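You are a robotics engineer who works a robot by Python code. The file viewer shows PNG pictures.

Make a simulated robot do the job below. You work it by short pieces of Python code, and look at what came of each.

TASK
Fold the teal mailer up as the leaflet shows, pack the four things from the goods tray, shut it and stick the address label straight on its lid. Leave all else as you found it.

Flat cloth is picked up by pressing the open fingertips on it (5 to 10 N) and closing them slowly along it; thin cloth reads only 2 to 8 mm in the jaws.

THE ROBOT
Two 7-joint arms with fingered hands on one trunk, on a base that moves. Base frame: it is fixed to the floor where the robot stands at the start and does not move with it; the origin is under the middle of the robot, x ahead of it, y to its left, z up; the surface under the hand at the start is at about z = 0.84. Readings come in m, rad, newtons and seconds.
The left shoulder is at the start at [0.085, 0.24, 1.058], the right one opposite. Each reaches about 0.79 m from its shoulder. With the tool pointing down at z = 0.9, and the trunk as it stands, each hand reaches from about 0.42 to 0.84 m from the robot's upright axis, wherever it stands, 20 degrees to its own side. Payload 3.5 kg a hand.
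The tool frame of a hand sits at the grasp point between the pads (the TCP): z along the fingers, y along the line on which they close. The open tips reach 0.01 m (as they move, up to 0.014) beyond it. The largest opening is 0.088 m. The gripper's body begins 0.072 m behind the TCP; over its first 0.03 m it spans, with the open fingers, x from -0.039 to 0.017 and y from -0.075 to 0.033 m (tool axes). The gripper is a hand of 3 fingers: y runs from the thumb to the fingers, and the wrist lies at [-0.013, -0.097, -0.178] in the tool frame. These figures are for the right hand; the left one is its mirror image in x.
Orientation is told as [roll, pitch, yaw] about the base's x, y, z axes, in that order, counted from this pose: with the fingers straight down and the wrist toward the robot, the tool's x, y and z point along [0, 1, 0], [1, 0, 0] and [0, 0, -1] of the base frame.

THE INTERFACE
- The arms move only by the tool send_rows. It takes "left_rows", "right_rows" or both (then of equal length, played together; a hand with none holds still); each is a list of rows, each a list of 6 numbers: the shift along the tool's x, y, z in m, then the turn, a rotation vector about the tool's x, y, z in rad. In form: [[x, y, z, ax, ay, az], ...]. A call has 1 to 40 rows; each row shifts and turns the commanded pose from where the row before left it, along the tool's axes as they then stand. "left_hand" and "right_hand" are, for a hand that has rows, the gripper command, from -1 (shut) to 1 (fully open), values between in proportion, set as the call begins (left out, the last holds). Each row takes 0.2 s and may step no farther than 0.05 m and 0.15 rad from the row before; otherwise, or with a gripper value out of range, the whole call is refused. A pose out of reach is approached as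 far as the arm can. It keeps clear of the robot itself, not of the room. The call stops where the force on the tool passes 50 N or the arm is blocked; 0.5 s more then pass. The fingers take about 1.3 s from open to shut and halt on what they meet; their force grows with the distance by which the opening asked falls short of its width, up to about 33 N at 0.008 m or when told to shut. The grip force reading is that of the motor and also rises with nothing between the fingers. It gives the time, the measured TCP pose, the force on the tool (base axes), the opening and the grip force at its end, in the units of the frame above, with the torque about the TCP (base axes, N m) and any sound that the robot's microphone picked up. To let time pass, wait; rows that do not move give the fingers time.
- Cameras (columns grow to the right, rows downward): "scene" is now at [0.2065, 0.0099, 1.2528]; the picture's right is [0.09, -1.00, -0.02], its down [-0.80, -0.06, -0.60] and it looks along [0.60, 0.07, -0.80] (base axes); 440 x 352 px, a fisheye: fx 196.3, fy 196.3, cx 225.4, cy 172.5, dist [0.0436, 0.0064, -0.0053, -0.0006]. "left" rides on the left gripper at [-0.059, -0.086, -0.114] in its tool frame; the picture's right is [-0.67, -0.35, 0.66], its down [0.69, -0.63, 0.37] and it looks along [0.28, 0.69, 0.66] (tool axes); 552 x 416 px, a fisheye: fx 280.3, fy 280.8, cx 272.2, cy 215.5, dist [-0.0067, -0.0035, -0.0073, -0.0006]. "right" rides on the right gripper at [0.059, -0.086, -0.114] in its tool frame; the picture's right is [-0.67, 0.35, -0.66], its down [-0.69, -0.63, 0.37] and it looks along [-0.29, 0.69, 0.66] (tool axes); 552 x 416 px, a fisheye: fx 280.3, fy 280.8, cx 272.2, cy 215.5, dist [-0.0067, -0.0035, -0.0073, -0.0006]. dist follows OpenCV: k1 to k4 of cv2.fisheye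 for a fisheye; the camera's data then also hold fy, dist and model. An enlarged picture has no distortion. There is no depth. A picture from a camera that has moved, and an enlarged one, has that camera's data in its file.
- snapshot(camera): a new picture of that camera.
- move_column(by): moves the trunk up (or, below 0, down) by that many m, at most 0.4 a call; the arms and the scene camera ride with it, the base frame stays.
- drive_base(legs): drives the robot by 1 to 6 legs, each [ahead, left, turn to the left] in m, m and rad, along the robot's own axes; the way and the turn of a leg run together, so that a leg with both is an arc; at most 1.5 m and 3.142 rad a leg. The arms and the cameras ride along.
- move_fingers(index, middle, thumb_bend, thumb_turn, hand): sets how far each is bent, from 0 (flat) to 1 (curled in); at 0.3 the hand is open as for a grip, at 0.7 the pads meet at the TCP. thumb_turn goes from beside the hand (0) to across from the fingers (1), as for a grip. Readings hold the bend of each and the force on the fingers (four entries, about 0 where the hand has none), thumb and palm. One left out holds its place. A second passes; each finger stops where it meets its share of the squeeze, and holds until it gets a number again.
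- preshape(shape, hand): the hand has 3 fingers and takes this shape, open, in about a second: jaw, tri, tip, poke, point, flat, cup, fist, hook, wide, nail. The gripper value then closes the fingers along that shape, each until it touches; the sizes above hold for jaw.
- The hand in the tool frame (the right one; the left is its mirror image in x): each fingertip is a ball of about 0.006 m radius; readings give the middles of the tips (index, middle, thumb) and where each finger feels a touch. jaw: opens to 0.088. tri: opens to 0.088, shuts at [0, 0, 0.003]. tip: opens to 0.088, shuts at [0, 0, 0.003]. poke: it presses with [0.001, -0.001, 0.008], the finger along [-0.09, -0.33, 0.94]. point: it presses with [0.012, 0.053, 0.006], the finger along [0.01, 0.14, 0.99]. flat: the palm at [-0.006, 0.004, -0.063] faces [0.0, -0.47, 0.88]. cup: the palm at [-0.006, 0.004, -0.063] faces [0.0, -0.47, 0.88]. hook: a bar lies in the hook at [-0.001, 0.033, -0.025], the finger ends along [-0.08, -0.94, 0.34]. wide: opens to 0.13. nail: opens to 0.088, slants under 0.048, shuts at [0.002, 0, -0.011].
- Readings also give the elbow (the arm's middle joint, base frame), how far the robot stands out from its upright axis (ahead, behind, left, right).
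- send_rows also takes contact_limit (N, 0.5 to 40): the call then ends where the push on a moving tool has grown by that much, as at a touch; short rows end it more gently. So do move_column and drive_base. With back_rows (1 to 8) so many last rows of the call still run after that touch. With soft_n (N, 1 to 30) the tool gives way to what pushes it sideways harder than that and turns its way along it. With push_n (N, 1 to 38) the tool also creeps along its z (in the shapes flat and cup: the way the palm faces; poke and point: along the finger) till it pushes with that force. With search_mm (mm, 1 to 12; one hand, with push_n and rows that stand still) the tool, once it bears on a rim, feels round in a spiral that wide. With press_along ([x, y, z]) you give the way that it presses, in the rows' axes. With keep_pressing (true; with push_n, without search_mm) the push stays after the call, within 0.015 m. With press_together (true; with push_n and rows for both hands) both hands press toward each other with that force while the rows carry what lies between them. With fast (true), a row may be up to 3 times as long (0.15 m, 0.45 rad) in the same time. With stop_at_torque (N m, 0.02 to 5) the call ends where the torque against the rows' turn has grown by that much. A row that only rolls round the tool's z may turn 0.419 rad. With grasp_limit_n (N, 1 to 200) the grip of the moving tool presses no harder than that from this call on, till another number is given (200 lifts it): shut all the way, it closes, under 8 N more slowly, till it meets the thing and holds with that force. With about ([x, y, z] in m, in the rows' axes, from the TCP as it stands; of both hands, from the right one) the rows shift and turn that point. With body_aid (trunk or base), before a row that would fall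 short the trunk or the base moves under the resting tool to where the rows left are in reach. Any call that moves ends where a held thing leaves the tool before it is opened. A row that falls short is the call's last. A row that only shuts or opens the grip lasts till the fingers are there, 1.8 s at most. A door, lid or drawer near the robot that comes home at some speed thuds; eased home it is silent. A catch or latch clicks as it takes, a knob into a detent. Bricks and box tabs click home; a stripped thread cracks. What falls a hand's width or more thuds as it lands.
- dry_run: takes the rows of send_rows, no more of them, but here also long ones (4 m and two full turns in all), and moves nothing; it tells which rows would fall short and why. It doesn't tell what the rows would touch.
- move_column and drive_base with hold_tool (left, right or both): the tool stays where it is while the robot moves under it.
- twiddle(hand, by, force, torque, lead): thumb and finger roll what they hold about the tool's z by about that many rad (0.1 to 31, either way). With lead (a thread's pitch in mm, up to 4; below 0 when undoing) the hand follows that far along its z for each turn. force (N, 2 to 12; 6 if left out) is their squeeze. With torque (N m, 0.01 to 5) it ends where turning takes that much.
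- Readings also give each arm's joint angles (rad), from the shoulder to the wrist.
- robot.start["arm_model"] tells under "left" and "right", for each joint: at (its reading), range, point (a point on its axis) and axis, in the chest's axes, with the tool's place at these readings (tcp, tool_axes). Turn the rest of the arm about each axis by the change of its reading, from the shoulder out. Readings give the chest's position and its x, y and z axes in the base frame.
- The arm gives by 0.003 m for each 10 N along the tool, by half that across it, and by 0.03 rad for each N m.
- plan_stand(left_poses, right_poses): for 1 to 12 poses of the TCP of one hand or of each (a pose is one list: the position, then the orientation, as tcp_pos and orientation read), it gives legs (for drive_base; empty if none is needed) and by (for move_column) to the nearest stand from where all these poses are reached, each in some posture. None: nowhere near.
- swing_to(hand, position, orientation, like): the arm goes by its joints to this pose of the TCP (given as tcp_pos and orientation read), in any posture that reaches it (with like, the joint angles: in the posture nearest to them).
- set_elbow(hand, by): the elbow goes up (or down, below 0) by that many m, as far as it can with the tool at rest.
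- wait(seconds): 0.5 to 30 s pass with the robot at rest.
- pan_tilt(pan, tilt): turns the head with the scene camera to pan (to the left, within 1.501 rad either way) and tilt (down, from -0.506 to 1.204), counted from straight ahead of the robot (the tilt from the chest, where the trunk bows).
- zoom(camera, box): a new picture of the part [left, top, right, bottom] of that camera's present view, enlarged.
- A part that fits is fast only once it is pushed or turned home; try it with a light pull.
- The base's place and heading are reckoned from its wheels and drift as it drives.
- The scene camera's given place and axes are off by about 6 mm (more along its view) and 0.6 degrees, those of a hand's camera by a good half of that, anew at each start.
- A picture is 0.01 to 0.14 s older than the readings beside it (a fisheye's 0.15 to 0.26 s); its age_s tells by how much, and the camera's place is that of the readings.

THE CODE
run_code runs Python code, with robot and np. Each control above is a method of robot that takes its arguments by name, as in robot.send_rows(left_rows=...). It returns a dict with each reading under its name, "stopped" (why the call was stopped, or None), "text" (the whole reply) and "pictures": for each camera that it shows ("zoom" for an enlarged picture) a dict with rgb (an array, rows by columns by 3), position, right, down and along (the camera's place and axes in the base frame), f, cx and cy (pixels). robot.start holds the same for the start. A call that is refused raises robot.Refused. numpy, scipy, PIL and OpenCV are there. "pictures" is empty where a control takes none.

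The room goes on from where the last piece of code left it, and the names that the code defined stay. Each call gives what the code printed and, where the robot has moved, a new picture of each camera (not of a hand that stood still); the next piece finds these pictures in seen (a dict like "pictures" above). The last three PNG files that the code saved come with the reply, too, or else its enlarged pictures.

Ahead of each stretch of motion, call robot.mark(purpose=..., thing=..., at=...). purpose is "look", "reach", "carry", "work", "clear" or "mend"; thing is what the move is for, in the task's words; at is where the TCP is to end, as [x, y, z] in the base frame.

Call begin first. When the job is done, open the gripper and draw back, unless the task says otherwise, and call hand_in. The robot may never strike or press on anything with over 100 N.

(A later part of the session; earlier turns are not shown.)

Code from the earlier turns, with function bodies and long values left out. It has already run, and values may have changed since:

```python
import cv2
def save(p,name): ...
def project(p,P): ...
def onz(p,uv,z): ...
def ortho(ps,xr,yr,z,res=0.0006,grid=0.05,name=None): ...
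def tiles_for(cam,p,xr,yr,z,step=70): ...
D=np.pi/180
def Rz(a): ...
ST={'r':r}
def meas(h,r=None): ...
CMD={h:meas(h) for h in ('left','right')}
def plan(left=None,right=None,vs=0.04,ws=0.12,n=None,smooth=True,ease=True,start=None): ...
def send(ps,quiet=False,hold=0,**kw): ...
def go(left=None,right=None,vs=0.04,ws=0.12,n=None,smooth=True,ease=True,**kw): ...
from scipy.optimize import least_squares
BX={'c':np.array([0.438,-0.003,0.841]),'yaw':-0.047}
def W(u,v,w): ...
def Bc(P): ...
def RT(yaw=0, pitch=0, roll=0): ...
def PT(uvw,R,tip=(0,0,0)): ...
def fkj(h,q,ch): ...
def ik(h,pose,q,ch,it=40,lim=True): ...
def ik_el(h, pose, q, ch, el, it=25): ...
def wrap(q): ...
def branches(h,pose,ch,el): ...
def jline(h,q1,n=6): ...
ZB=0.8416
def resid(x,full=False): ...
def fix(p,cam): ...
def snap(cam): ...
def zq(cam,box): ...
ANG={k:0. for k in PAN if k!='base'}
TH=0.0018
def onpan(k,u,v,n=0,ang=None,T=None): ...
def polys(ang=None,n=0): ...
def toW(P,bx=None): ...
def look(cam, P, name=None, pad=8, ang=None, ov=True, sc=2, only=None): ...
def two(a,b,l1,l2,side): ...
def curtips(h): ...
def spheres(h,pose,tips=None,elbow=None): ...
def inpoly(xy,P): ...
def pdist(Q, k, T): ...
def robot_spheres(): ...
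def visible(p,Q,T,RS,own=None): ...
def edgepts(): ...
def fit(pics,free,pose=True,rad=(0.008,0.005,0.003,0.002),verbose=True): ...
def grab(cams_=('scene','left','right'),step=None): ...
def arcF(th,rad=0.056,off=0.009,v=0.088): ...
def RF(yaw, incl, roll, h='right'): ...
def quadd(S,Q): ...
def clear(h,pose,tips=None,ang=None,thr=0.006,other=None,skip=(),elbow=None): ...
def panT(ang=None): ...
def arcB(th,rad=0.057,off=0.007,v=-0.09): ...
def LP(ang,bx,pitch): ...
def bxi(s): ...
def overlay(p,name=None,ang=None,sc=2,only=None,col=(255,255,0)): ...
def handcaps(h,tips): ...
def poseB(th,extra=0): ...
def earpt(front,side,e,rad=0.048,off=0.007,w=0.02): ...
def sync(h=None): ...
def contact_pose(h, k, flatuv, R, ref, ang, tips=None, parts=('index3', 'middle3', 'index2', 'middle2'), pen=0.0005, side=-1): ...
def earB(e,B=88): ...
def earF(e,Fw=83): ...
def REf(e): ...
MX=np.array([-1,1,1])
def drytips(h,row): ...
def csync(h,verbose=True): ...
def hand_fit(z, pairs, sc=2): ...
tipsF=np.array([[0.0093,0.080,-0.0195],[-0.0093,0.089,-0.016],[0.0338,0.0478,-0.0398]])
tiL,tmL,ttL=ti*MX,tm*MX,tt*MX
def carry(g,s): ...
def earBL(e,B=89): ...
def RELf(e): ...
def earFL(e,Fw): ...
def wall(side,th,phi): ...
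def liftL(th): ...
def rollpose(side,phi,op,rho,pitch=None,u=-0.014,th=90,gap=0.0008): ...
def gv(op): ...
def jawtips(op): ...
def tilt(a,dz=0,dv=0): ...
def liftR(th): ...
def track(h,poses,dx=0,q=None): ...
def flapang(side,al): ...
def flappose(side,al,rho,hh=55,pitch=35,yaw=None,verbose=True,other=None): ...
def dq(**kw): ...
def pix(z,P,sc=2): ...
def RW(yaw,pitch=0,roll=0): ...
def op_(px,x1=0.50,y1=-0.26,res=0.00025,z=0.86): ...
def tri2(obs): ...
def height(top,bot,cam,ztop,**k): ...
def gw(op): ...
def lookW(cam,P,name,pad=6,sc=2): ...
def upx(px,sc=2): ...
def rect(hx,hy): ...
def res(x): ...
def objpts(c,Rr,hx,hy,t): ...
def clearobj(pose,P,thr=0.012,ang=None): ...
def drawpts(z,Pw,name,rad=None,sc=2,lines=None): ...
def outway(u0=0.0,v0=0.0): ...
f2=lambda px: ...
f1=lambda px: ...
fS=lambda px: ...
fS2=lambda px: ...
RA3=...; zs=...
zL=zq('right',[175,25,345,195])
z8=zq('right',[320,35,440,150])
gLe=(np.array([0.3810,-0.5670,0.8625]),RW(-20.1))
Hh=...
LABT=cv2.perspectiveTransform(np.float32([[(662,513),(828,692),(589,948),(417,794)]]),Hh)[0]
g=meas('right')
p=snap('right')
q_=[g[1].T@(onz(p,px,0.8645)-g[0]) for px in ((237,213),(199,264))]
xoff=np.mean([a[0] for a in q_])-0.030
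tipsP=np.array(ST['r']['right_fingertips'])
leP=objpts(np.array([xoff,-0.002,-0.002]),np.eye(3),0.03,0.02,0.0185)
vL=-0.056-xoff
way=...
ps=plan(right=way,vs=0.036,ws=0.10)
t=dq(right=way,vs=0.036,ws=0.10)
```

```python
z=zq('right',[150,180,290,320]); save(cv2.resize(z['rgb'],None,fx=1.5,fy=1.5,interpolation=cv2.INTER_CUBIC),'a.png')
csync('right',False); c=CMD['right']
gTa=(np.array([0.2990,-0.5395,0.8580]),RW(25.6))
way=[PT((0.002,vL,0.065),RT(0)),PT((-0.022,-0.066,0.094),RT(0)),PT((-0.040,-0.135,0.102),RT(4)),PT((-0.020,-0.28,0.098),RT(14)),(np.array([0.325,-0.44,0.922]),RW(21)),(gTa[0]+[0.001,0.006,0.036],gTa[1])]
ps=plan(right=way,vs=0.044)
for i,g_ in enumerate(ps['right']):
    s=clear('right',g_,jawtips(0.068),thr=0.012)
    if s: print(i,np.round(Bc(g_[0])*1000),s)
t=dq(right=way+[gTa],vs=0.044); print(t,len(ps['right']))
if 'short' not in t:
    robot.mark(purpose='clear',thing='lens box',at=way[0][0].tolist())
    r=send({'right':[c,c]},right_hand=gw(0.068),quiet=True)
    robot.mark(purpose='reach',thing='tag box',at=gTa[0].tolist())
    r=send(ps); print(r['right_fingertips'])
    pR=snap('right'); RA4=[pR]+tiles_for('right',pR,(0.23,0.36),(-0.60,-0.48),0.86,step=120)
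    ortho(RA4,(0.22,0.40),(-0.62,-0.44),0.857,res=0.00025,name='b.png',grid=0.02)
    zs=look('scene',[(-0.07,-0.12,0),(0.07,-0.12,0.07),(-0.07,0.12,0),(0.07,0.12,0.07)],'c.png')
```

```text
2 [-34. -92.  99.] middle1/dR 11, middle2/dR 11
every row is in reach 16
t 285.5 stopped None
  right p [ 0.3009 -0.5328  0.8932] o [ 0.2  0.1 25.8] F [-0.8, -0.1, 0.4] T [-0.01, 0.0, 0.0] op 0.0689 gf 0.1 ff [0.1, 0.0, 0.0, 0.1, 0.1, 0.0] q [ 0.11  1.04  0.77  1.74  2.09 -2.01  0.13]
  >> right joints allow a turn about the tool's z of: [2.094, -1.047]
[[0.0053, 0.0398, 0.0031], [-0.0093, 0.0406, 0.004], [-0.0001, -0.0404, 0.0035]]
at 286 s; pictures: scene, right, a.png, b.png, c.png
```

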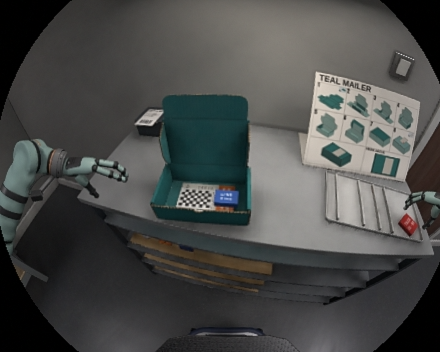

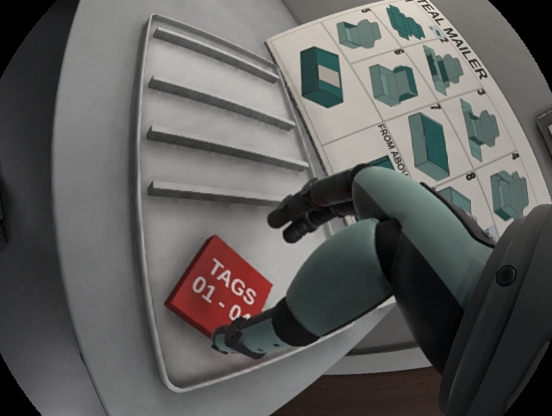

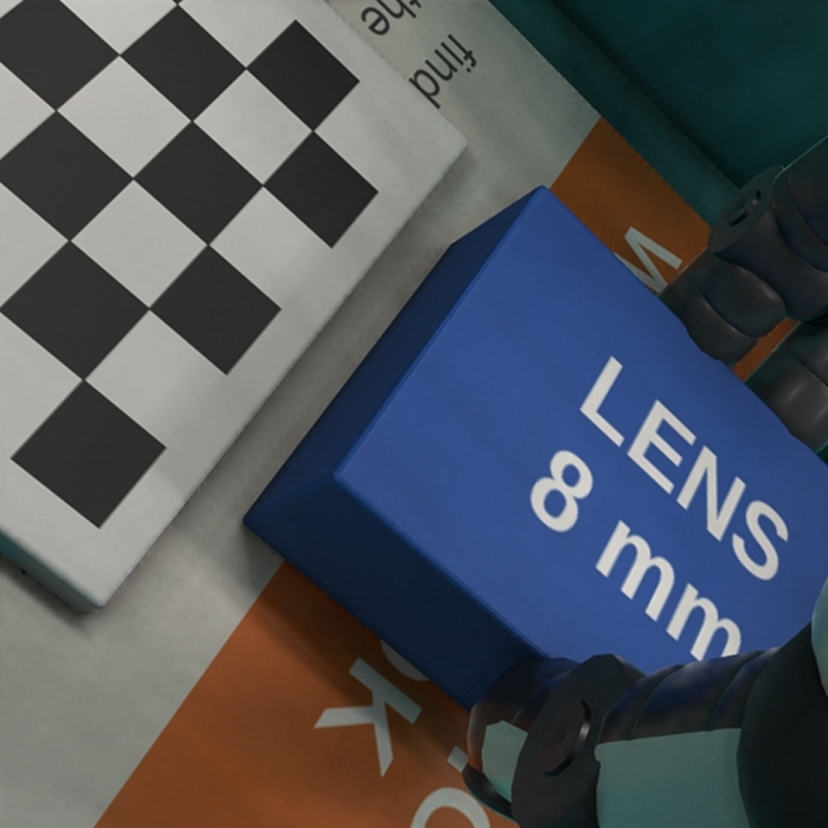

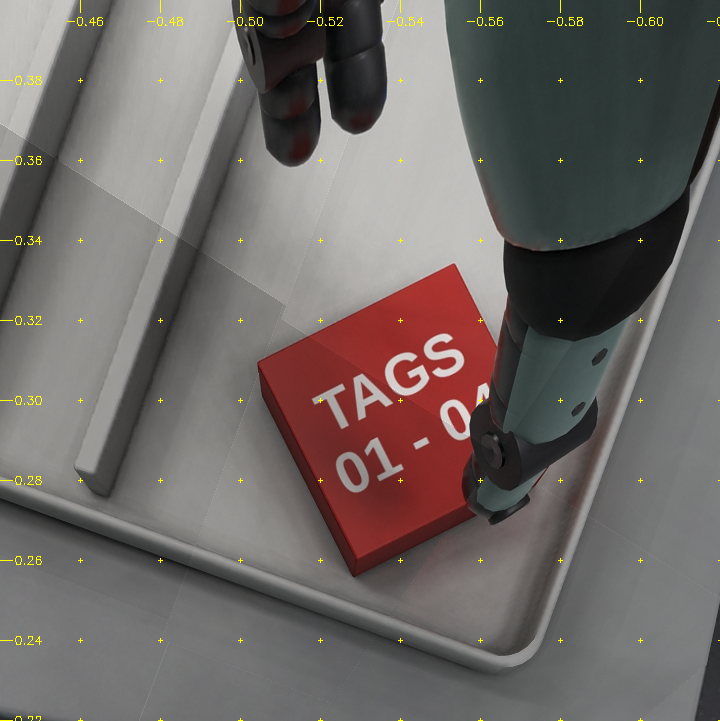

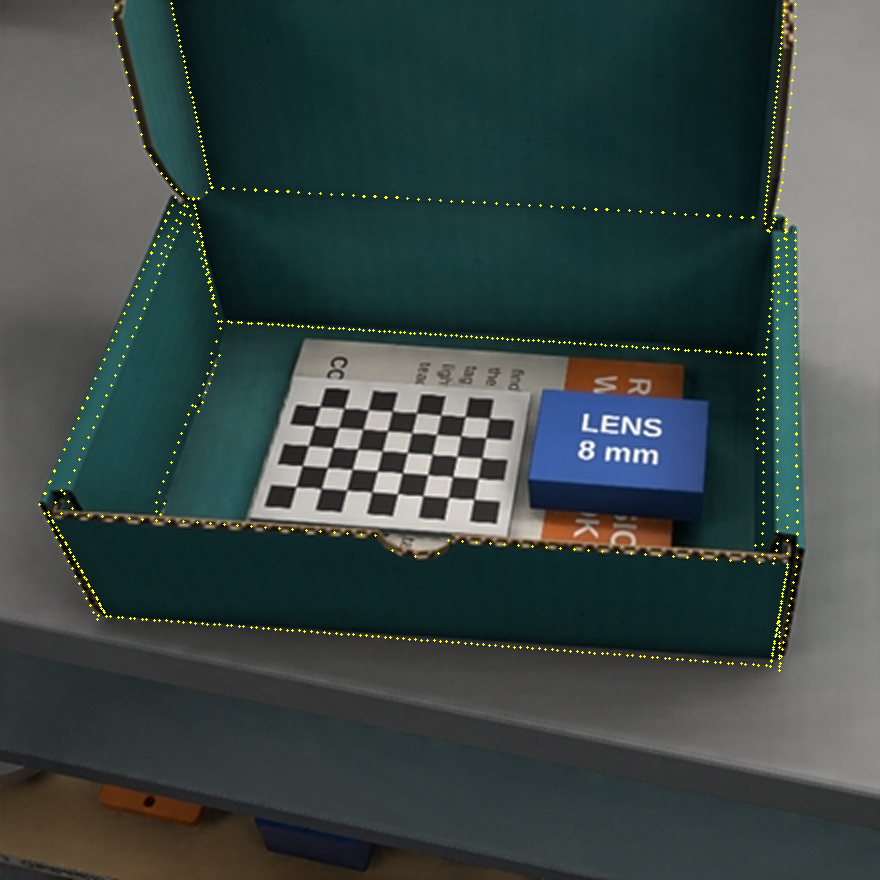

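```python
csync('right',False)
gTa=(np.array([0.2985,-0.5405,0.8575]),RW(26.3))
r=go(right=[gTa],vs=0.012,quiet=True)
r=send({'right':[gTa]},hold=2,right_hand=-1,grasp_limit_n=10)
if 0.045<r['right_opening']<0.06:
    tipsP=np.array(r['right_fingertips']); taP=objpts(np.array([0,-0.002,0.0]),np.eye(3),0.027,0.027,0.014)
    way=[(gTa[0]+[0.002,0.003,0.03],gTa[1]),(np.array([0.325,-0.44,0.932]),RW(21)),PT((-0.020,-0.27,0.104),RT(13)),PT((-0.038,-0.11,0.104),RT(4)),PT((-0.018,0.0,0.098),RT(0)),PT((0.001,0.024,0.066),RT(0)),PT((0.002,0.024,0.032),RT(0))]
    ps=plan(right=way,vs=0.036,ws=0.10)
    for i,g_ in enumerate(ps['right']):
        s=clear('right',g_,tipsP,thr=0.012)+' '+clearobj(g_,taP)
        if s.strip(): print(i,np.round(Bc(g_[0])*1000),s)
    t=dq(right=way,vs=0.036,ws=0.10); print(t,len(ps['right']))
    if 'short' not in t:
        robot.mark(purpose='carry',thing='tag box',at=W(0.002,0.024,0.024).tolist())
        r=send(ps)
        r=go(right=[PT((0.002,0.024,0.020),RT(0))],n=4,ease=False,contact_limit=2.5)
        print(Bc(meas('right')[0])*1000)
```

```text
t 288.4 stopped None
  right p [ 0.2992 -0.54    0.8573] o [ 0.2 -0.1 26.2] F [-0.1, -0.4, 1.1] T [-0.04, 0.04, 0.03] op 0.0507 gf 10.0 ff [6.3, 3.5, 0.0, 0.0, 9.6, 0.0] q [ 0.11  0.96  0.76  1.7   2.02 -1.99  0.03]
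  >> right_touch: [[0.0054, 0.0266, 0.0027], [-0.0097, 0.0266, 0.0024], [0.0009, -0.0291, 0.0036]]
  >> right joints allow a turn about the tool's z of: [2.094, -1.047]
0 [ -68. -603.   37.]  thumb2/TRAY 8 
every row is in reach 22
t 293.9 stopped None
  right p [0.4195 0.0807 0.873 ] o [-0.1  0.1 -4.4] F [0.1, -0.5, -1.1] T [0.03, 0.03, -0.02] op 0.0506 gf 10.2 ff [6.1, 3.3, 0.1, 0.0, 9.2, 0.0] q [ 1.6   0.33 -1.12  1.63  1.47 -2.17  2.3 ]
  >> right_touch: [[0.0054, 0.0272, 0.0024], [-0.0097, 0.0266, 0.0032], [0.001, -0.0284, 0.0031]]
  >> right joints allow a turn about the tool's z of: [0.873, -2.793]
t 295.3 stopped stopped in row 4 (right hand): the force on the tool changed by as much as was asked; the commanded pose now lies on the row's line, as far along as the tool got
  right p [0.419  0.0801 0.866 ] o [-0.1  0.1 -4.4] F [0.1, 0.0, 0.7] T [0.02, 0.01, -0.01] op 0.0501 gf 10.1 ff [6.4, 3.3, 0.0, 0.1, 9.7, 0.0] q [ 1.59  0.32 -1.13  1.62  1.44 -2.15  2.29]
  >> right_touch: [[0.0038, 0.0272, 0.0024], [-0.0096, 0.0265, 0.0033], [0.0, -0.0297, 0.0033]]
  >> right joints allow a turn about the tool's z of: [0.524, -2.793]
  >> stopped in row 4 (right hand): the force on the tool changed by as much as was asked; the commanded pose now lies on the row's line, as far along as the tool got
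[ 2.1316 23.5175 24.4   ]
at 295 s; pictures: scene, right
```

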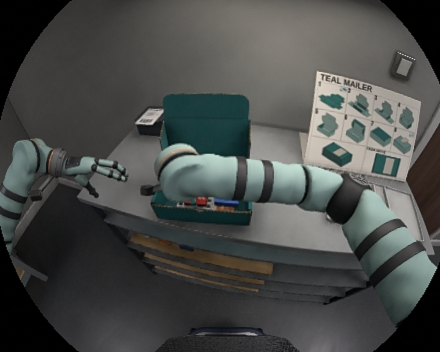

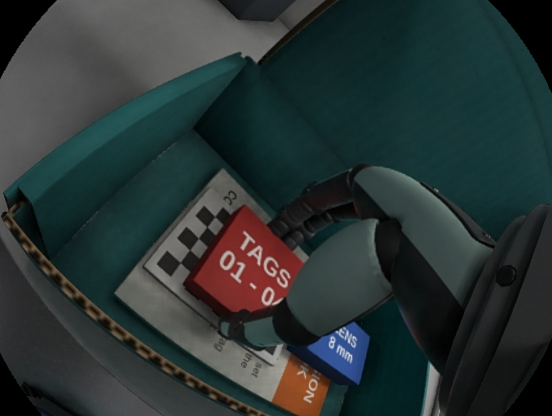

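```python
pics=grab(); fit(pics,['F','B','lid','tuck','dR','dL'],rad=(0.004,0.003,0.002))
def lidang(gam,tau,B=None):
    B=ANG['B'] if B is None else B
    return {'B':B,'lid':gam+90-B,'tuck':tau}
tipsC=np.array(jawtips(0.001))
def pinchpose(gam,tau,pitch,rho=46,v=0,B=None,verbose=True):
    a=lidang(gam,tau,B); P_=onpan('tuck',262+rho,v,T=panT(a)); g=PT(P_,RT(0,pitch),(0,0,0.003))
    if verbose: print(gam,tau,np.round(P_*1000),clear('right',g,tipsC,ang=a,thr=0.006))
    return g
g0_=ANG['B']+ANG['lid']-90; print('lid from vertical',g0_)
st1=[pinchpose(*x) for x in ((g0_,ANG['tuck'],18),(g0_+2,20,30),(g0_+6,45,45),(g0_+10,68,57),(g0_+14,88,66))]
csync('right',False)
P0=Bc(st1[0][0])
appT=[PT((0.003,0.022,0.075),RT(0,0)),PT((0.012,0.012,0.17),RT(0,6)),PT((0.035,0.003,0.255),RT(0,14)),PT((P0[0]-0.012,0,P0[2]+0.034),RT(0,18)),st1[0]]
ps=plan(right=appT,vs=0.04)
for i,g_ in enumerate(ps['right']):
    s=clear('right',g_,jawtips(0.066),thr=0.012)
    if s: print(i,np.round(Bc(g_[0])*1000),s)
print(dq(right=appT+st1[1:])); track('right',appT+st1[1:]);
```

```text
fit c [0.4161 0.058  0.8416] yaw -4.15 {'F': (np.float64(88.0), 155), 'B': (np.float64(80.9), 25), 'lid': (np.float64(3.4), 0), 'tuck': (np.float64(3.2), 73), 'dR': (np.float64(88.2), 41), 'dL': (np.float64(96.8), 41)} n 658 inl 0.81
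lid from vertical -5.7694035300856115
-5.7694035300856115 3.199677590765341 [ 92.   0. 239.] middle3/tuck -1, index3/tuck -1, thumb2/tuck 0, index2/tuck 1, middle2/tuck 1
-3.7694035300856115 20 [ 73.   0. 237.] index3/tuck -0, middle3/tuck -0, thumb2/tuck 0, index2/tuck 2, middle2/tuck 2
0.23059646991438854 45 [ 44.   0. 226.] index3/tuck -0, middle3/tuck -0, thumb2/tuck 1, index2/tuck 5, middle2/tuck 5
4.2305964699143885 68 [ 24.   0. 207.] index3/tuck -0, middle3/tuck -0, thumb2/tuck 0
8.230596469914389 88 [ 13.   0. 187.] index3/tuck -1, middle3/tuck -1, thumb2/tuck -0, thumb1/tuck 3
every row is in reach
[0.421 0.08  0.917] [ 1.68  0.34 -1.07  1.61  1.58 -2.23  2.3 ] err 0.0000 el [ 0.3  -0.21  1.04] sh [-0.003 -0.233  1.074] d 0.449
[0.429 0.069 1.012] [ 1.84  0.4  -1.    1.63  1.73 -2.36  2.34] err 0.0000 el [ 0.3  -0.21  1.1 ] sh [-0.003 -0.232  1.077] d 0.446
[0.451 0.058 1.097] [ 1.96  0.44 -0.93  1.55  1.7  -2.39  2.24] err 0.0000 el [ 0.29 -0.21  1.14] sh [-0.003 -0.232  1.079] d 0.459
[0.495 0.052 1.117] [ 1.93  0.39 -0.84  1.41  1.45 -2.27  2.  ] err 0.0000 el [ 0.29 -0.2   1.13] sh [-0.003 -0.232  1.079] d 0.484
[0.507 0.051 1.083] [ 1.86  0.39 -0.87  1.43  1.36 -2.19  1.97] err 0.0000 el [ 0.3  -0.21  1.11] sh [-0.003 -0.232  1.078] d 0.482
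[0.487 0.053 1.081] [ 1.82  0.43 -0.96  1.65  1.23 -2.26  2.13] err 0.0000 el [ 0.3  -0.22  1.1 ] sh [-0.003 -0.232  1.077] d 0.440
[0.458 0.055 1.069] [ 1.76  0.43 -1.09  1.86  1.05 -2.42  2.35] err 0.0000 el [ 0.3  -0.22  1.07] sh [-0.003 -0.233  1.076] d 0.396
[0.437 0.056 1.05 ] [ 1.7   0.4  -1.23  1.95  0.85 -2.56  2.5 ] err 0.0000 el [ 0.3  -0.22  1.05] sh [-0.003 -0.233  1.074] d 0.377
[0.426 0.057 1.03 ] [ 1.65  0.38 -1.36  1.96  0.69 -2.63  2.59] err 0.0000 el [ 0.3  -0.22  1.03] sh [-0.003 -0.233  1.074] d 0.375
at 295 s; pictures: scene, 1630_zoom.png, 1631_zoom.png, 1632_zoom.png
```

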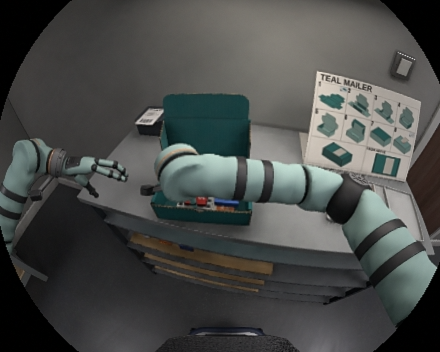

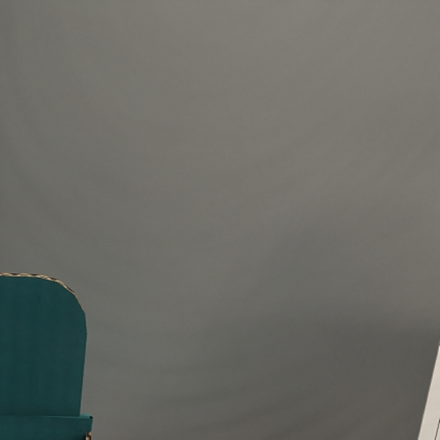

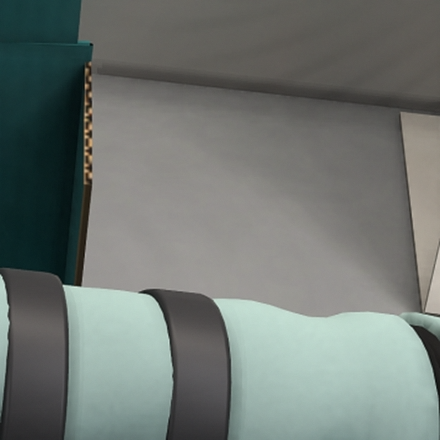

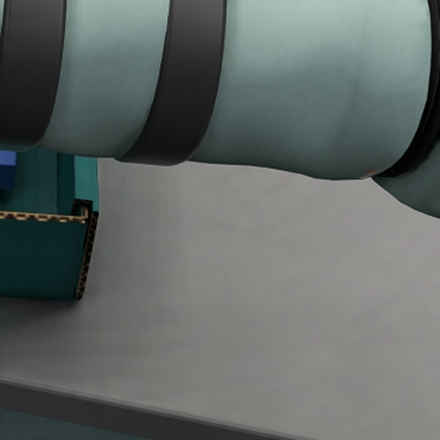

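```python
c=CMD['right']
robot.mark(purpose='clear',thing='tag box',at=appT[0][0].tolist())
r=send({'right':[c,c]},right_hand=gw(0.066),quiet=True)
robot.mark(purpose='reach',thing='tuck flap of the lid',at=appT[-1][0].tolist())
n0=len(ps['right'])-4
r=send({'right':ps['right'][:n0]},quiet=True)
r=send({'right':ps['right'][n0:]},right_hand=gw(0.036))
g=meas('right'); print(Bc(g[0]+np.array(r['right_fingertips'])@g[1].T)*1000)
PS=[(-0.08,0.11,0),(0.11,0.11,0),(-0.08,0.11,0.2),(0.11,0.1,0.27),(0.0,-0.1,0.27)]
zl=look('left',PS,'a.png',ov=True)
zs=look('scene',[(-0.07,-0.12,0),(0.07,-0.12,0.07),(-0.07,0.12,0),(0.07,0.12,0.07)],'b.png',ov=False)
```

```text
t 300.3 stopped None
  right p [0.5077 0.0523 1.0824] o [ -0.2 -17.9  -4.2] F [-0.2, 0.3, 0.0] T [0.0, 0.0, 0.03] op 0.0343 gf 0.1 ff [0.0, 0.0, 0.0, 0.1, 0.1, 0.0] q [ 1.9   0.42 -0.92  1.44  1.41 -2.18  2.  ]
  >> right joints allow a turn about the tool's z of: [0.873, -2.094]
[[114.275    6.0376 244.6047]
 [114.8441  -8.2626 245.0513]
 [ 70.8625   1.6095 232.2528]]
at 300 s; pictures: scene, right, a.png, b.png
```

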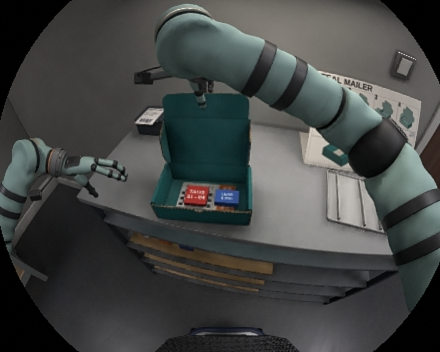

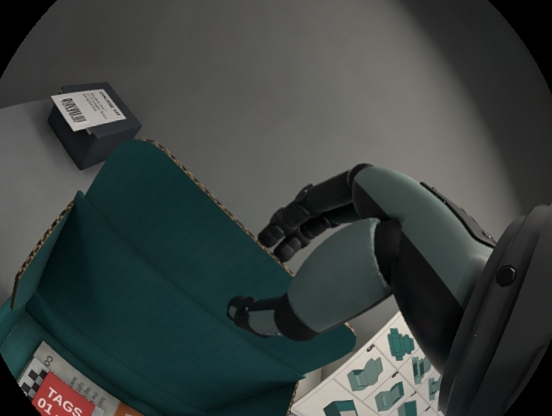

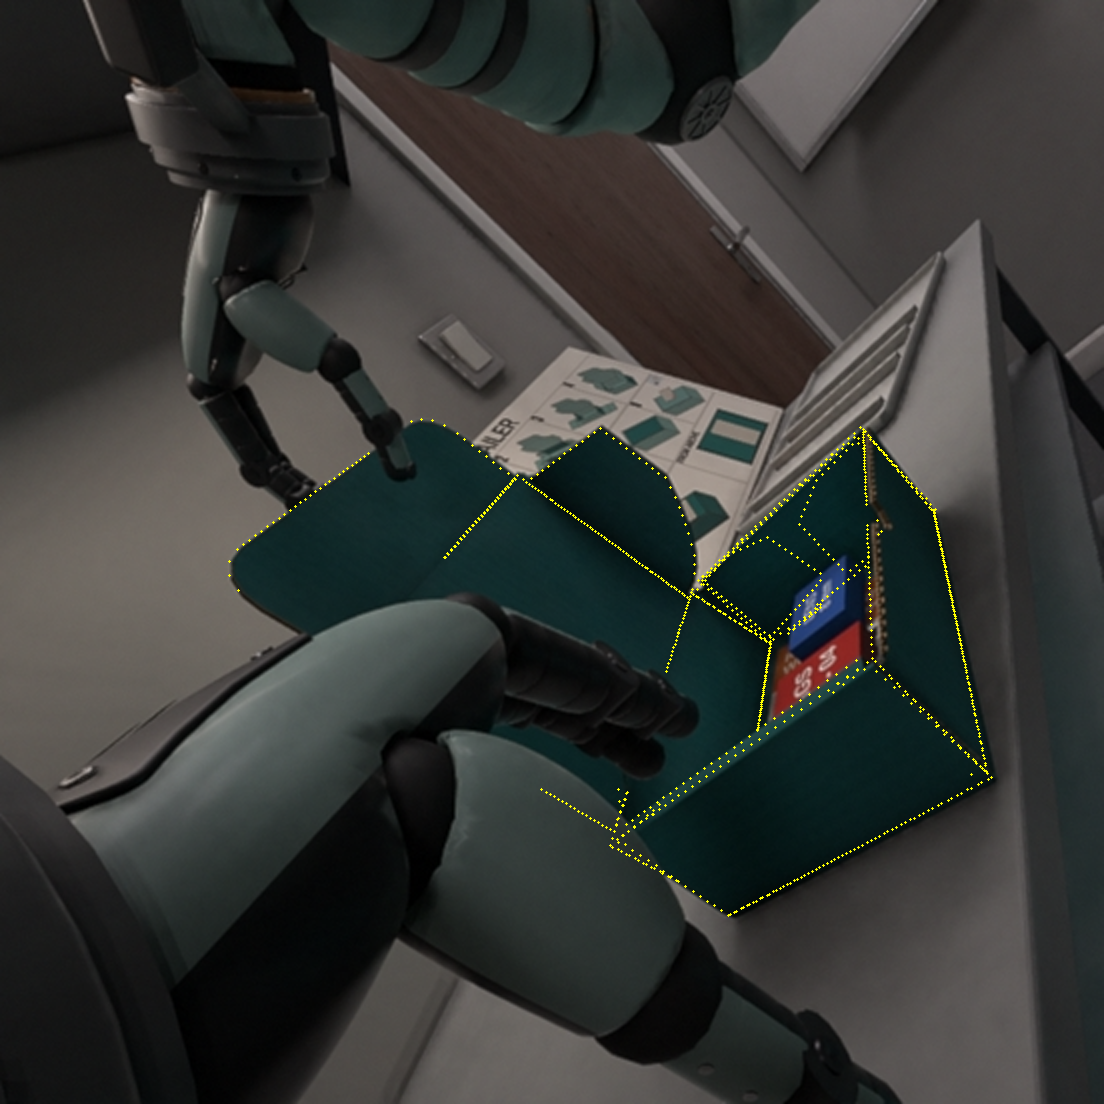

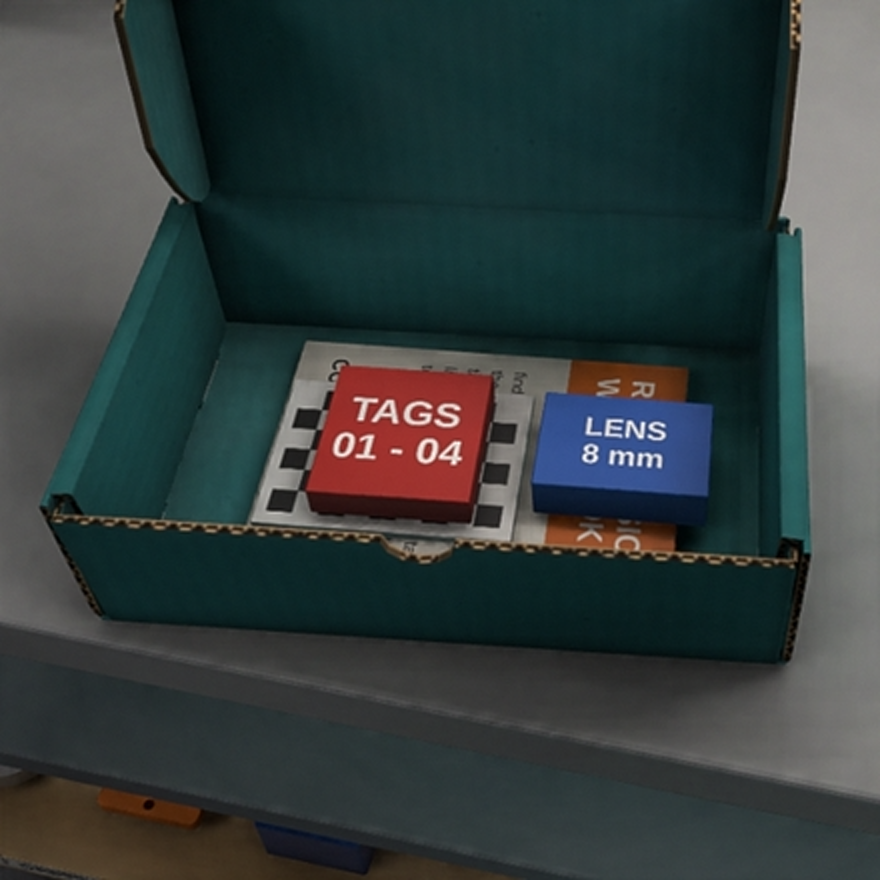

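```python
DISP_R=zq('right',[40,70,150,180]); pS=snap('scene'); DISP_S=zq('scene',[128,98,176,146])
csync('right',False)
def dn(g,dz): return (g[0]+[0,0,-dz],g[1])
robot.mark(purpose='work',thing='tuck flap of the lid',at=st1[-1][0].tolist())
r=send({'right':[st1[0]]},hold=2,right_hand=-1,grasp_limit_n=20)
r=go(right=[dn(st1[1],0.003),dn(st1[2],0.002)],vs=0.008,ws=0.06)
ANG.update(lidang(0.2,45))
pics=grab(); fit(pics,['F','B','lid','tuck'],rad=(0.008,0.005,0.003,0.002))
zl=look('left',PS,'a.png',ov=True)
```

```text
t 301.4 stopped None
  right p [0.5075 0.0526 1.0821] o [ -0.2 -17.9  -4.3] F [0.8, 0.2, 1.0] T [0.02, 0.01, 0.01] op 0.0149 gf 0.1 ff [0.1, 0.0, 0.0, 0.0, 0.0, 0.1] q [ 1.9   0.42 -0.92  1.44  1.41 -2.18  2.  ]
  >> right joints allow a turn about the tool's z of: [0.873, -2.094]
t 304.0 stopped None
  right p [0.4546 0.0555 1.0747] o [  0.5 -45.1  -4.1] F [-2.4, 2.7, 15.1] T [-0.03, 0.04, 0.06] op 0.0013 gf 20.6 ff [12.5, 10.0, 0.0, 0.0, 19.2, 0.0] q [ 1.78  0.44 -1.1   1.89  1.08 -2.44  2.38]
  >> right_touch: [[0.0038, 0.0033, 0.0008], [-0.0093, 0.0022, 0.0034], [0.0002, -0.0008, 0.0021]]
  >> right joints allow a turn about the tool's z of: [0.873, -5.76]
  off right [-0.0034  0.0006  0.0073] 0.009
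fit c [0.4155 0.0582 0.8416] yaw -4.39 {'F': (np.float64(88.4), 117), 'B': (np.float64(78.7), 31), 'lid': (np.float64(20.6), 0), 'tuck': (np.float64(16.5), 44)} n 562 inl 0.75
at 304 s; pictures: scene, right, a.png
```

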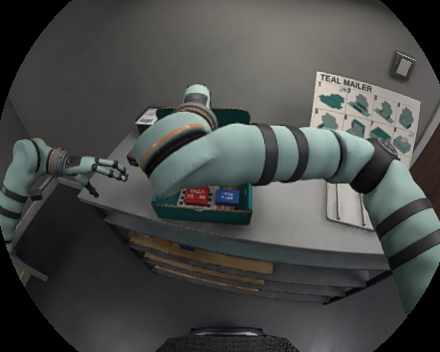

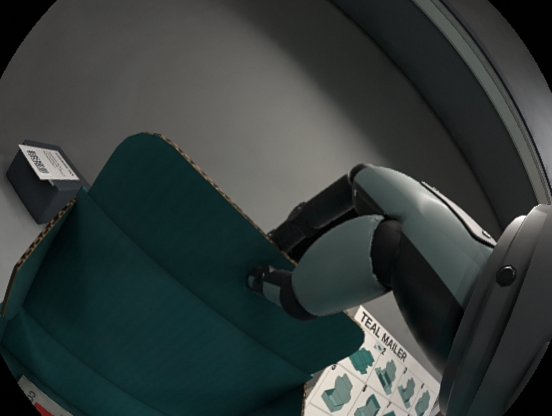

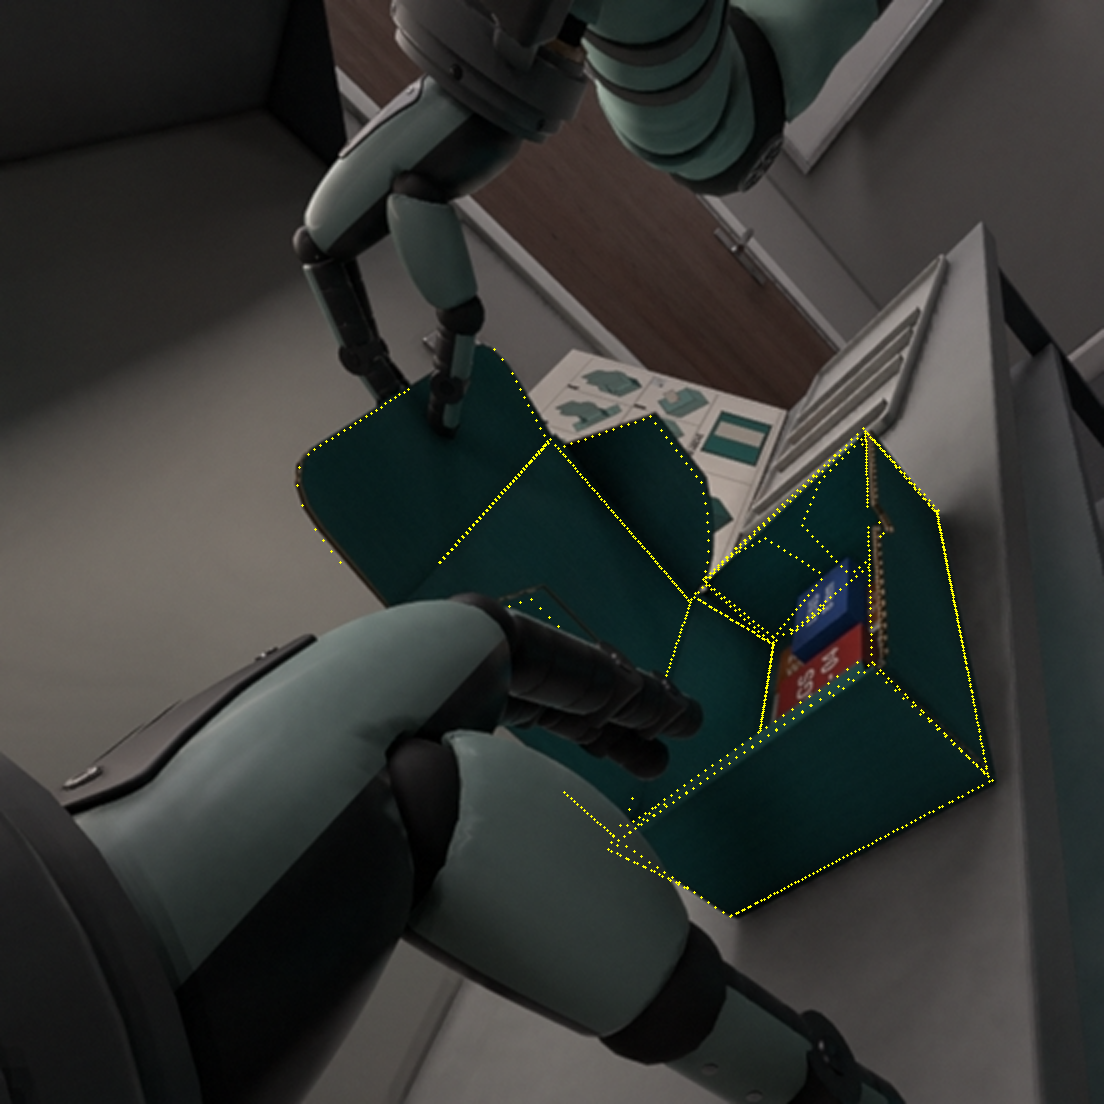

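```python
g=meas('right'); T=panT(); Q=Bc(g[0]+g[1]@np.array([0,0.0015,0.002])); Fl=(Q-T['tuck'][1])@T['tuck'][0]*1000; print(Q*1000,'rho',Fl[0]-262,'n',Fl[2])
csync('right'); rho=Fl[0]-262
st1b=[dn(pinchpose(ga,ta,pt,rho=rho,B=80),dz) for ga,ta,pt,dz in ((6,35,48,0.006),(6,55,54,0.0045),(7,72,60,0.004),(9,88,66,0.0035))]
print([np.round(Bc(x[0])*1000,1) for x in [CMD['right']]+st1b])
r=go(right=st1b[:2],vs=0.008,ws=0.06)
ANG.update(lidang(6,55,80))
pics=grab(); fit(pics,['F','B','lid','tuck'],rad=(0.008,0.005,0.003,0.002))
zl=look('left',PS,'a.png',ov=True)
```

```text
[ 41.6361   0.3536 232.7529] rho 44.85831758037523 n -3.7971991215930925
right cmd shift [ 0.0006 -0.0003  0.0002] rot [0.0007 0.0002 0.001 ] vs measured [ 0.004  -0.0008 -0.0071]
6 35 [ 35.   0. 226.] index3/tuck -0, middle3/tuck -0, thumb2/tuck 1, index2/tuck 4, middle2/tuck 4
6 55 [ 25.   0. 214.] index3/tuck -0, middle3/tuck -0, thumb2/tuck 1, index2/tuck 6, middle2/tuck 6
7 72 [ 18.   0. 201.] index3/tuck -1, middle3/tuck -0, thumb2/tuck 0, thumb1/tuck 5
9 88 [ 13.   0. 186.] index3/tuck -1, middle3/tuck -1, thumb2/tuck -1, thumb1/tuck 3
[array([ 43.2,  -0.2, 226. ]), array([ 33. ,  -0. , 222.3]), array([ 23. ,   0. , 211.4]), array([ 15.8,  -0. , 198.2]), array([ 10.7,  -0. , 183.8])]
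t 305.4 stopped None
  right p [0.4345 0.0565 1.0564] o [  0.1 -54.1  -4.1] F [-3.3, 1.9, 10.2] T [-0.08, 0.0, 0.06] op 0.0009 gf 19.9 ff [12.1, 9.3, 0.0, 0.0, 18.5, 0.0] q [ 1.72  0.41 -1.19  1.97  0.96 -2.6   2.52]
  >> right_touch: [[0.0021, 0.0037, 0.0016], [-0.0116, 0.0027, 0.0024], [-0.0019, 0.0008, 0.0018]]
  >> right joints allow a turn about the tool's z of: [0.873, -4.014]
  off right [-0.004   0.0001  0.0034] 0.007
fit c [0.4214 0.0562 0.8416] yaw -3.95 {'F': (np.float64(82.7), 36), 'B': (np.float64(75.8), 7), 'lid': (np.float64(29.8), 0), 'tuck': (np.float64(30.5), 70)} n 356 inl 0.67
at 306 s; pictures: scene, right, a.png
```

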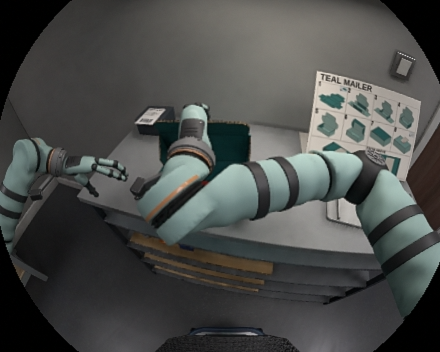

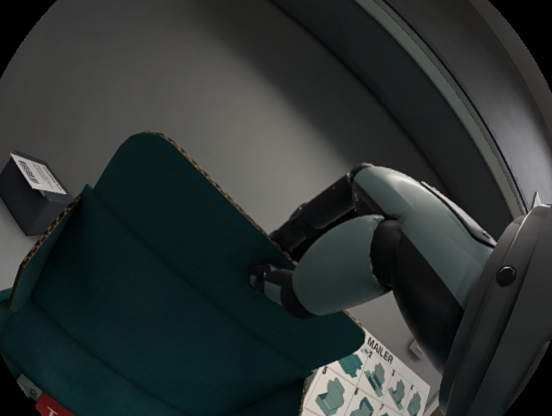

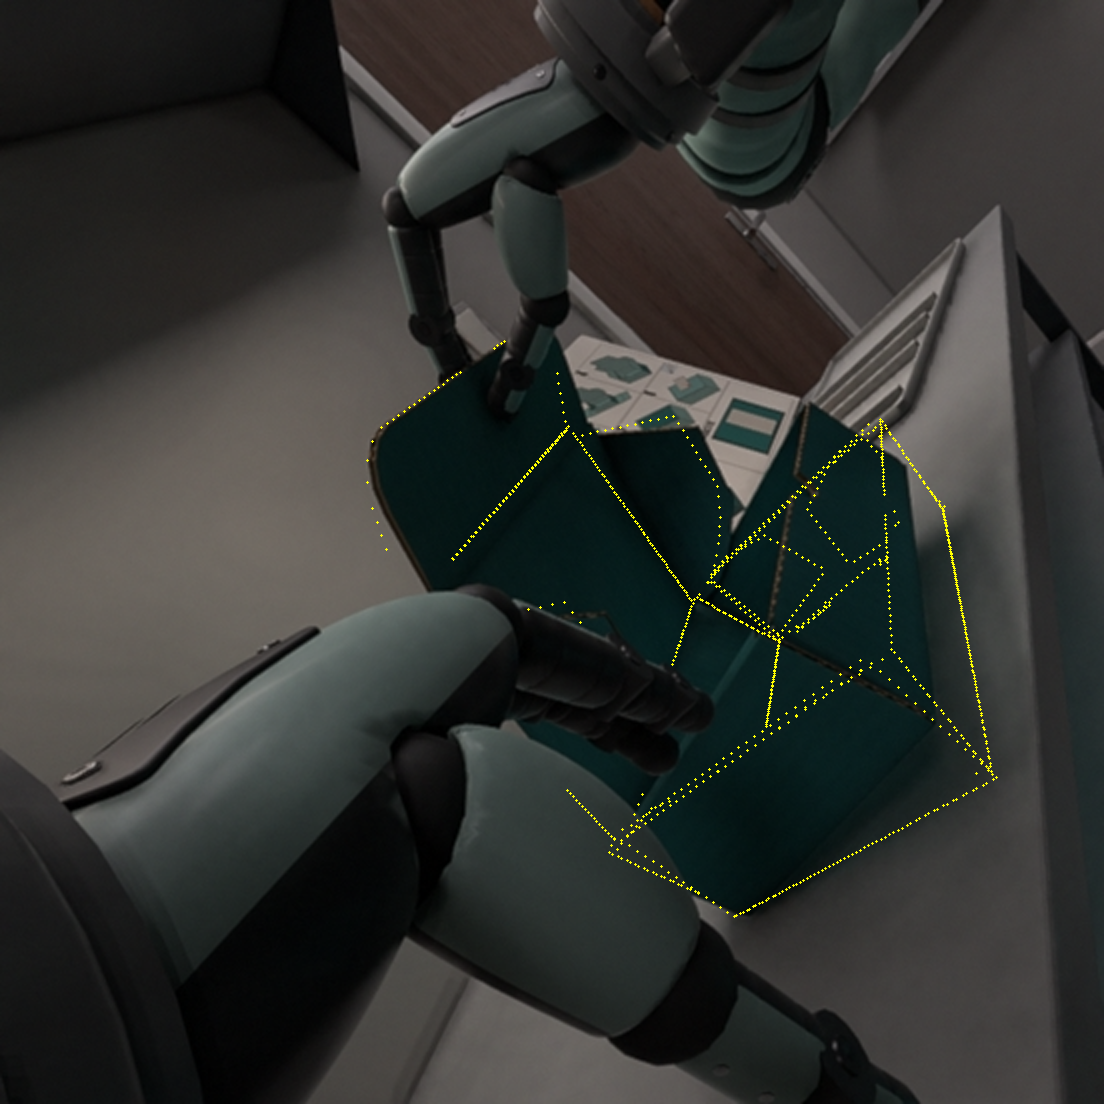

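```python
BX0={'c':np.array([0.4155,0.0582,ZB]),'yaw':-4.39*D}; BX.update(BX0)
def tiltang(t): return {'_tilt':t,'_lift':134*np.sin(t*D)}
# corner fit in the left picture
obsL=[((932,724),'oL',(-68.3,113.8)),((768,632),'oL',(-68.3,180)),((735,914),'oL',(68.3,113.8)),((808,404),'oR',(-68.3,-180)),((906,466),'oR',(-68.3,-113.8))]
def res(x):
    bx={'c':np.array([x[0],x[1],ZB]),'yaw':x[2]}; T=panT(tiltang(x[3]))
    return np.concatenate([(project(zl,toW(onpan(k,*uv,T=T),bx))+0.5)*2-0.5-np.array(px) for px,k,uv in obsL])
so=least_squares(res,[0.42,0.058,-4.4*D,15]); print(so.x,so.x[2]/D,np.round(so.fun,1))
BX.update({'c':np.array([so.x[0],so.x[1],ZB]),'yaw':so.x[2]}); ANG.update(tiltang(so.x[3])); ANG.update({'F':88,'B':80,'lid':48,'tuck':25})
fit(pics,['_tilt','_lift','B','lid','tuck'],rad=(0.008,0.005,0.003,0.002))
zl=look('left',PS,'a.png',ov=True); overlay(snap('right'),'b.png',None,2,None)
```

```text
[ 0.4224  0.0543 -0.0736 13.7384] -4.215221485134366 [ 1.2  0.4 -2.1  1.1  3.5 -2.7  0.1  2.1  1.   1.6]
fit c [0.4193 0.056  0.8416] yaw -4.04 {'_tilt': (np.float64(16.5), 0), '_lift': (np.float64(36.8), 0), 'B': (np.float64(81.7), 11), 'lid': (np.float64(45.5), 39), 'tuck': (np.float64(35.2), 56)} n 473 inl 0.80
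at 306 s; pictures: a.png, b.png
```

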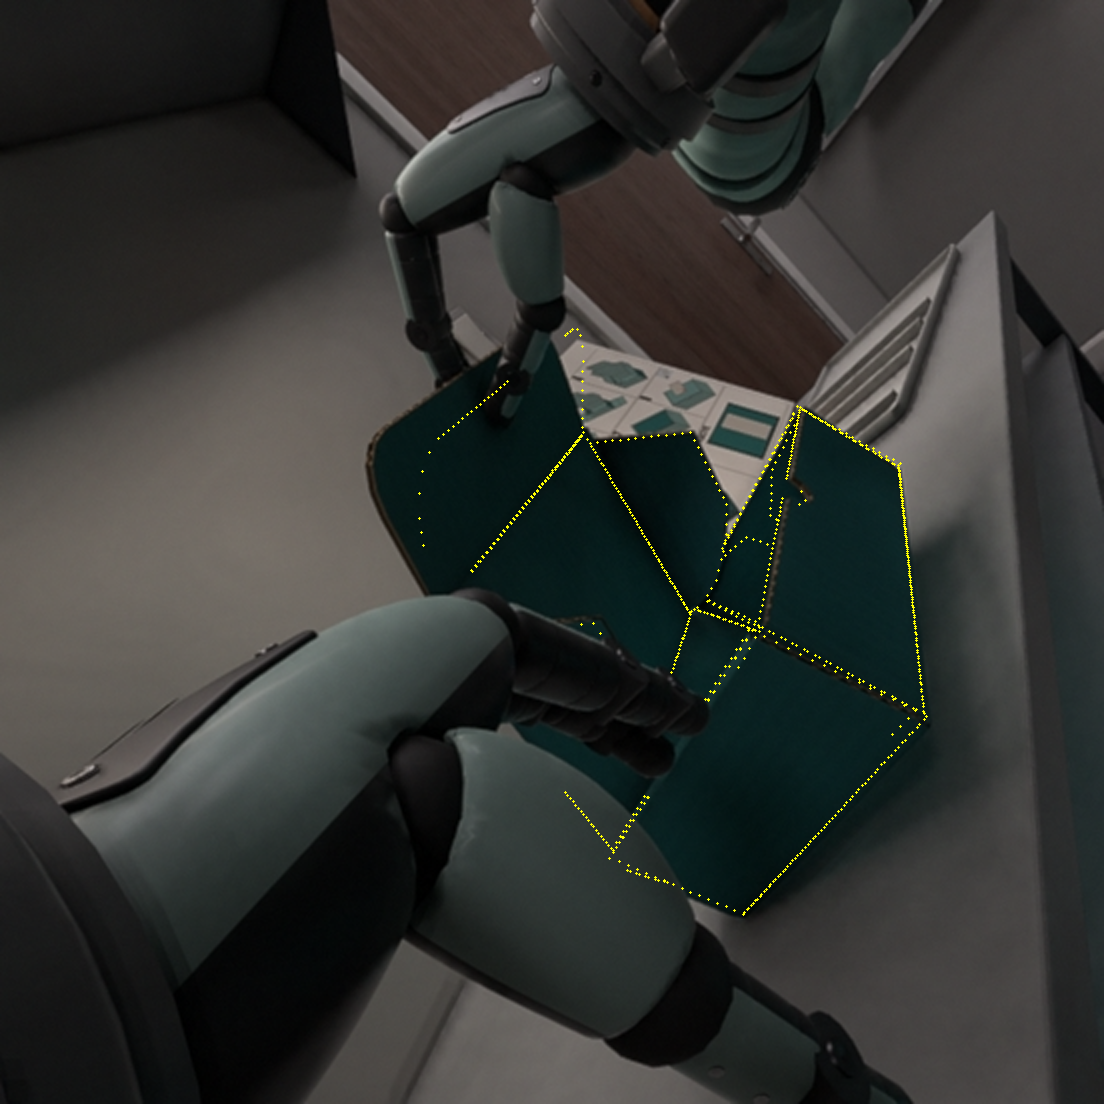

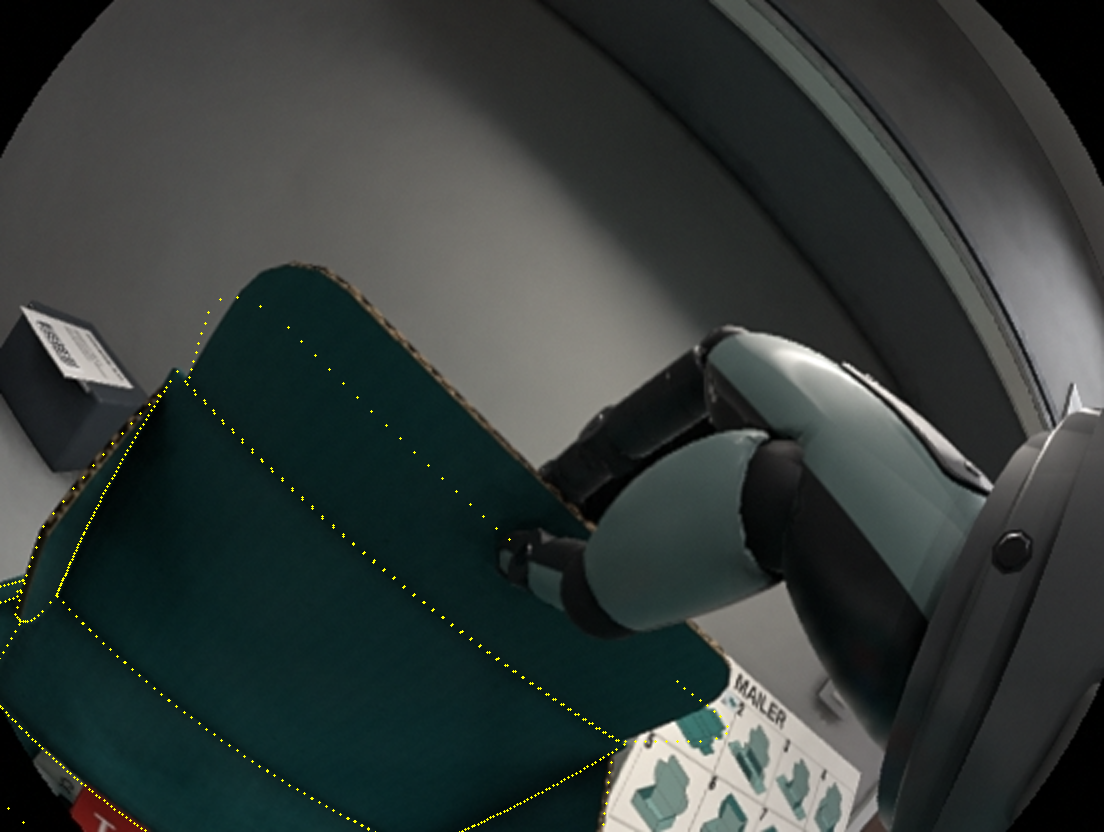

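```python
ANG['tuck']=18
fit(pics,['_tilt','_lift','B','lid','tuck'],rad=(0.004,0.003,0.002))
# back-edge pivot kept fixed while the box is levelled
Tn=panT(); piv=toW(Tn['base'][0]@np.array([0.067,0,-TH])+Tn['base'][1]); print('pivot',piv)
t_now=ANG['_tilt']; BXl={'c':np.r_[(piv-Rz(BX['yaw'])@np.array([0.067,0,0]))[:2],ZB],'yaw':BX['yaw']}; print(BXl)
BX.update(BXl)
def tiltang(t):
    return {'_tilt':t,'_lift':134*np.sin(t*D)}
def shift(t): return Rz(BX['yaw'])@np.array([0.134*(1-np.cos(t*D)),0,0])
Rh=RF(-80,17,0,'left')
def holdwall(t,pen=0.0005):
    a=tiltang(t); T=panT(a); P_=onpan('sL',-49,183,T=T)+np.array([0,-0.013,0])
    g=(toW(P_)-Rh@tiL,Rh); S,nm=spheres('left',g,tipsF); sel=np.isin(nm,('index2','index3','middle2','middle3')); Q=Bc(S[sel,:3])
    for d in np.arange(0.04,-0.02,-0.0003):
        if min((pdist(Q+[0,0,d],k,T)[0]-S[sel,3]-TH/2).min() for k in ('sL','iL','oL'))<-pen: break
    return (g[0]+[0,0,d]+shift(t),Rh)
oth=spheres('right',meas('right'),tipsC,elbow=ST['r']['right_elbow'])
hw=[holdwall(t) for t in (t_now,t_now*2/3,t_now/3,0)]
for t,g_ in zip((t_now,t_now*2/3,t_now/3,0),hw):
    print(round(t,1),np.round(Bc(g_[0]+g_[1]@tiL)*1000),clear('left',(g_[0]-shift(t),g_[1]),tipsF,ang={**tiltang(t),'lid':np.interp(t,[0,t_now],[18,45])},thr=0.015,other=oth))
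csync('left',False); print(Bc(CMD['left'][0]+np.array(tipsF)*MX@CMD['left'][1].T)*1000)
pre=(hw[0][0]+[0,0,0.016],Rh); mid=(hw[0][0]+Rz(BX['yaw'])@np.array([0,0.02,0.03]),Rh)
print(dq(left=[mid,pre]+hw))
```

```text
fit c [0.4193 0.0564 0.8416] yaw -3.98 {'_tilt': (np.float64(16.4), 0), '_lift': (np.float64(36.8), 0), 'B': (np.float64(82.0), 11), 'lid': (np.float64(45.7), 40), 'tuck': (np.float64(12.7), 93)} n 508 inl 0.84
pivot [0.4808 0.0521 0.8389]
{'c': array([0.4139, 0.0567, 0.8416]), 'yaw': np.float64(-0.06943683443224472)}
16.4 [-25.  98.  92.] index2/sL -1, index2/iL -1, index3/sL 0, index3/iL 0, middle3/sL 1, middle3/iL 1, middle2/sL 1
10.9 [-34.  98.  83.] index2/iL -1, index2/sL -1, middle2/sL -0, middle2/iL -0, middle3/iL -0, middle3/sL -0, index3/iL -0
5.5 [-42.  98.  74.] middle2/iL -1, middle2/sL -1, middle3/iL -0, middle3/sL -0, index3/iL 1, index3/sL 1, index2/iL 1
0 [-49.  98.  65.] middle2/sL -1, middle2/iL -1, middle3/sL -0, middle3/iL -0, index3/iL 1, index3/sL 1, middle2/oL 2
[[-40.1746 153.7848 149.6388]
 [-19.4053 150.9916 149.8552]
 [-75.9287 180.7703 156.1658]]
every row is in reach
at 306 s; pictures: scene
```

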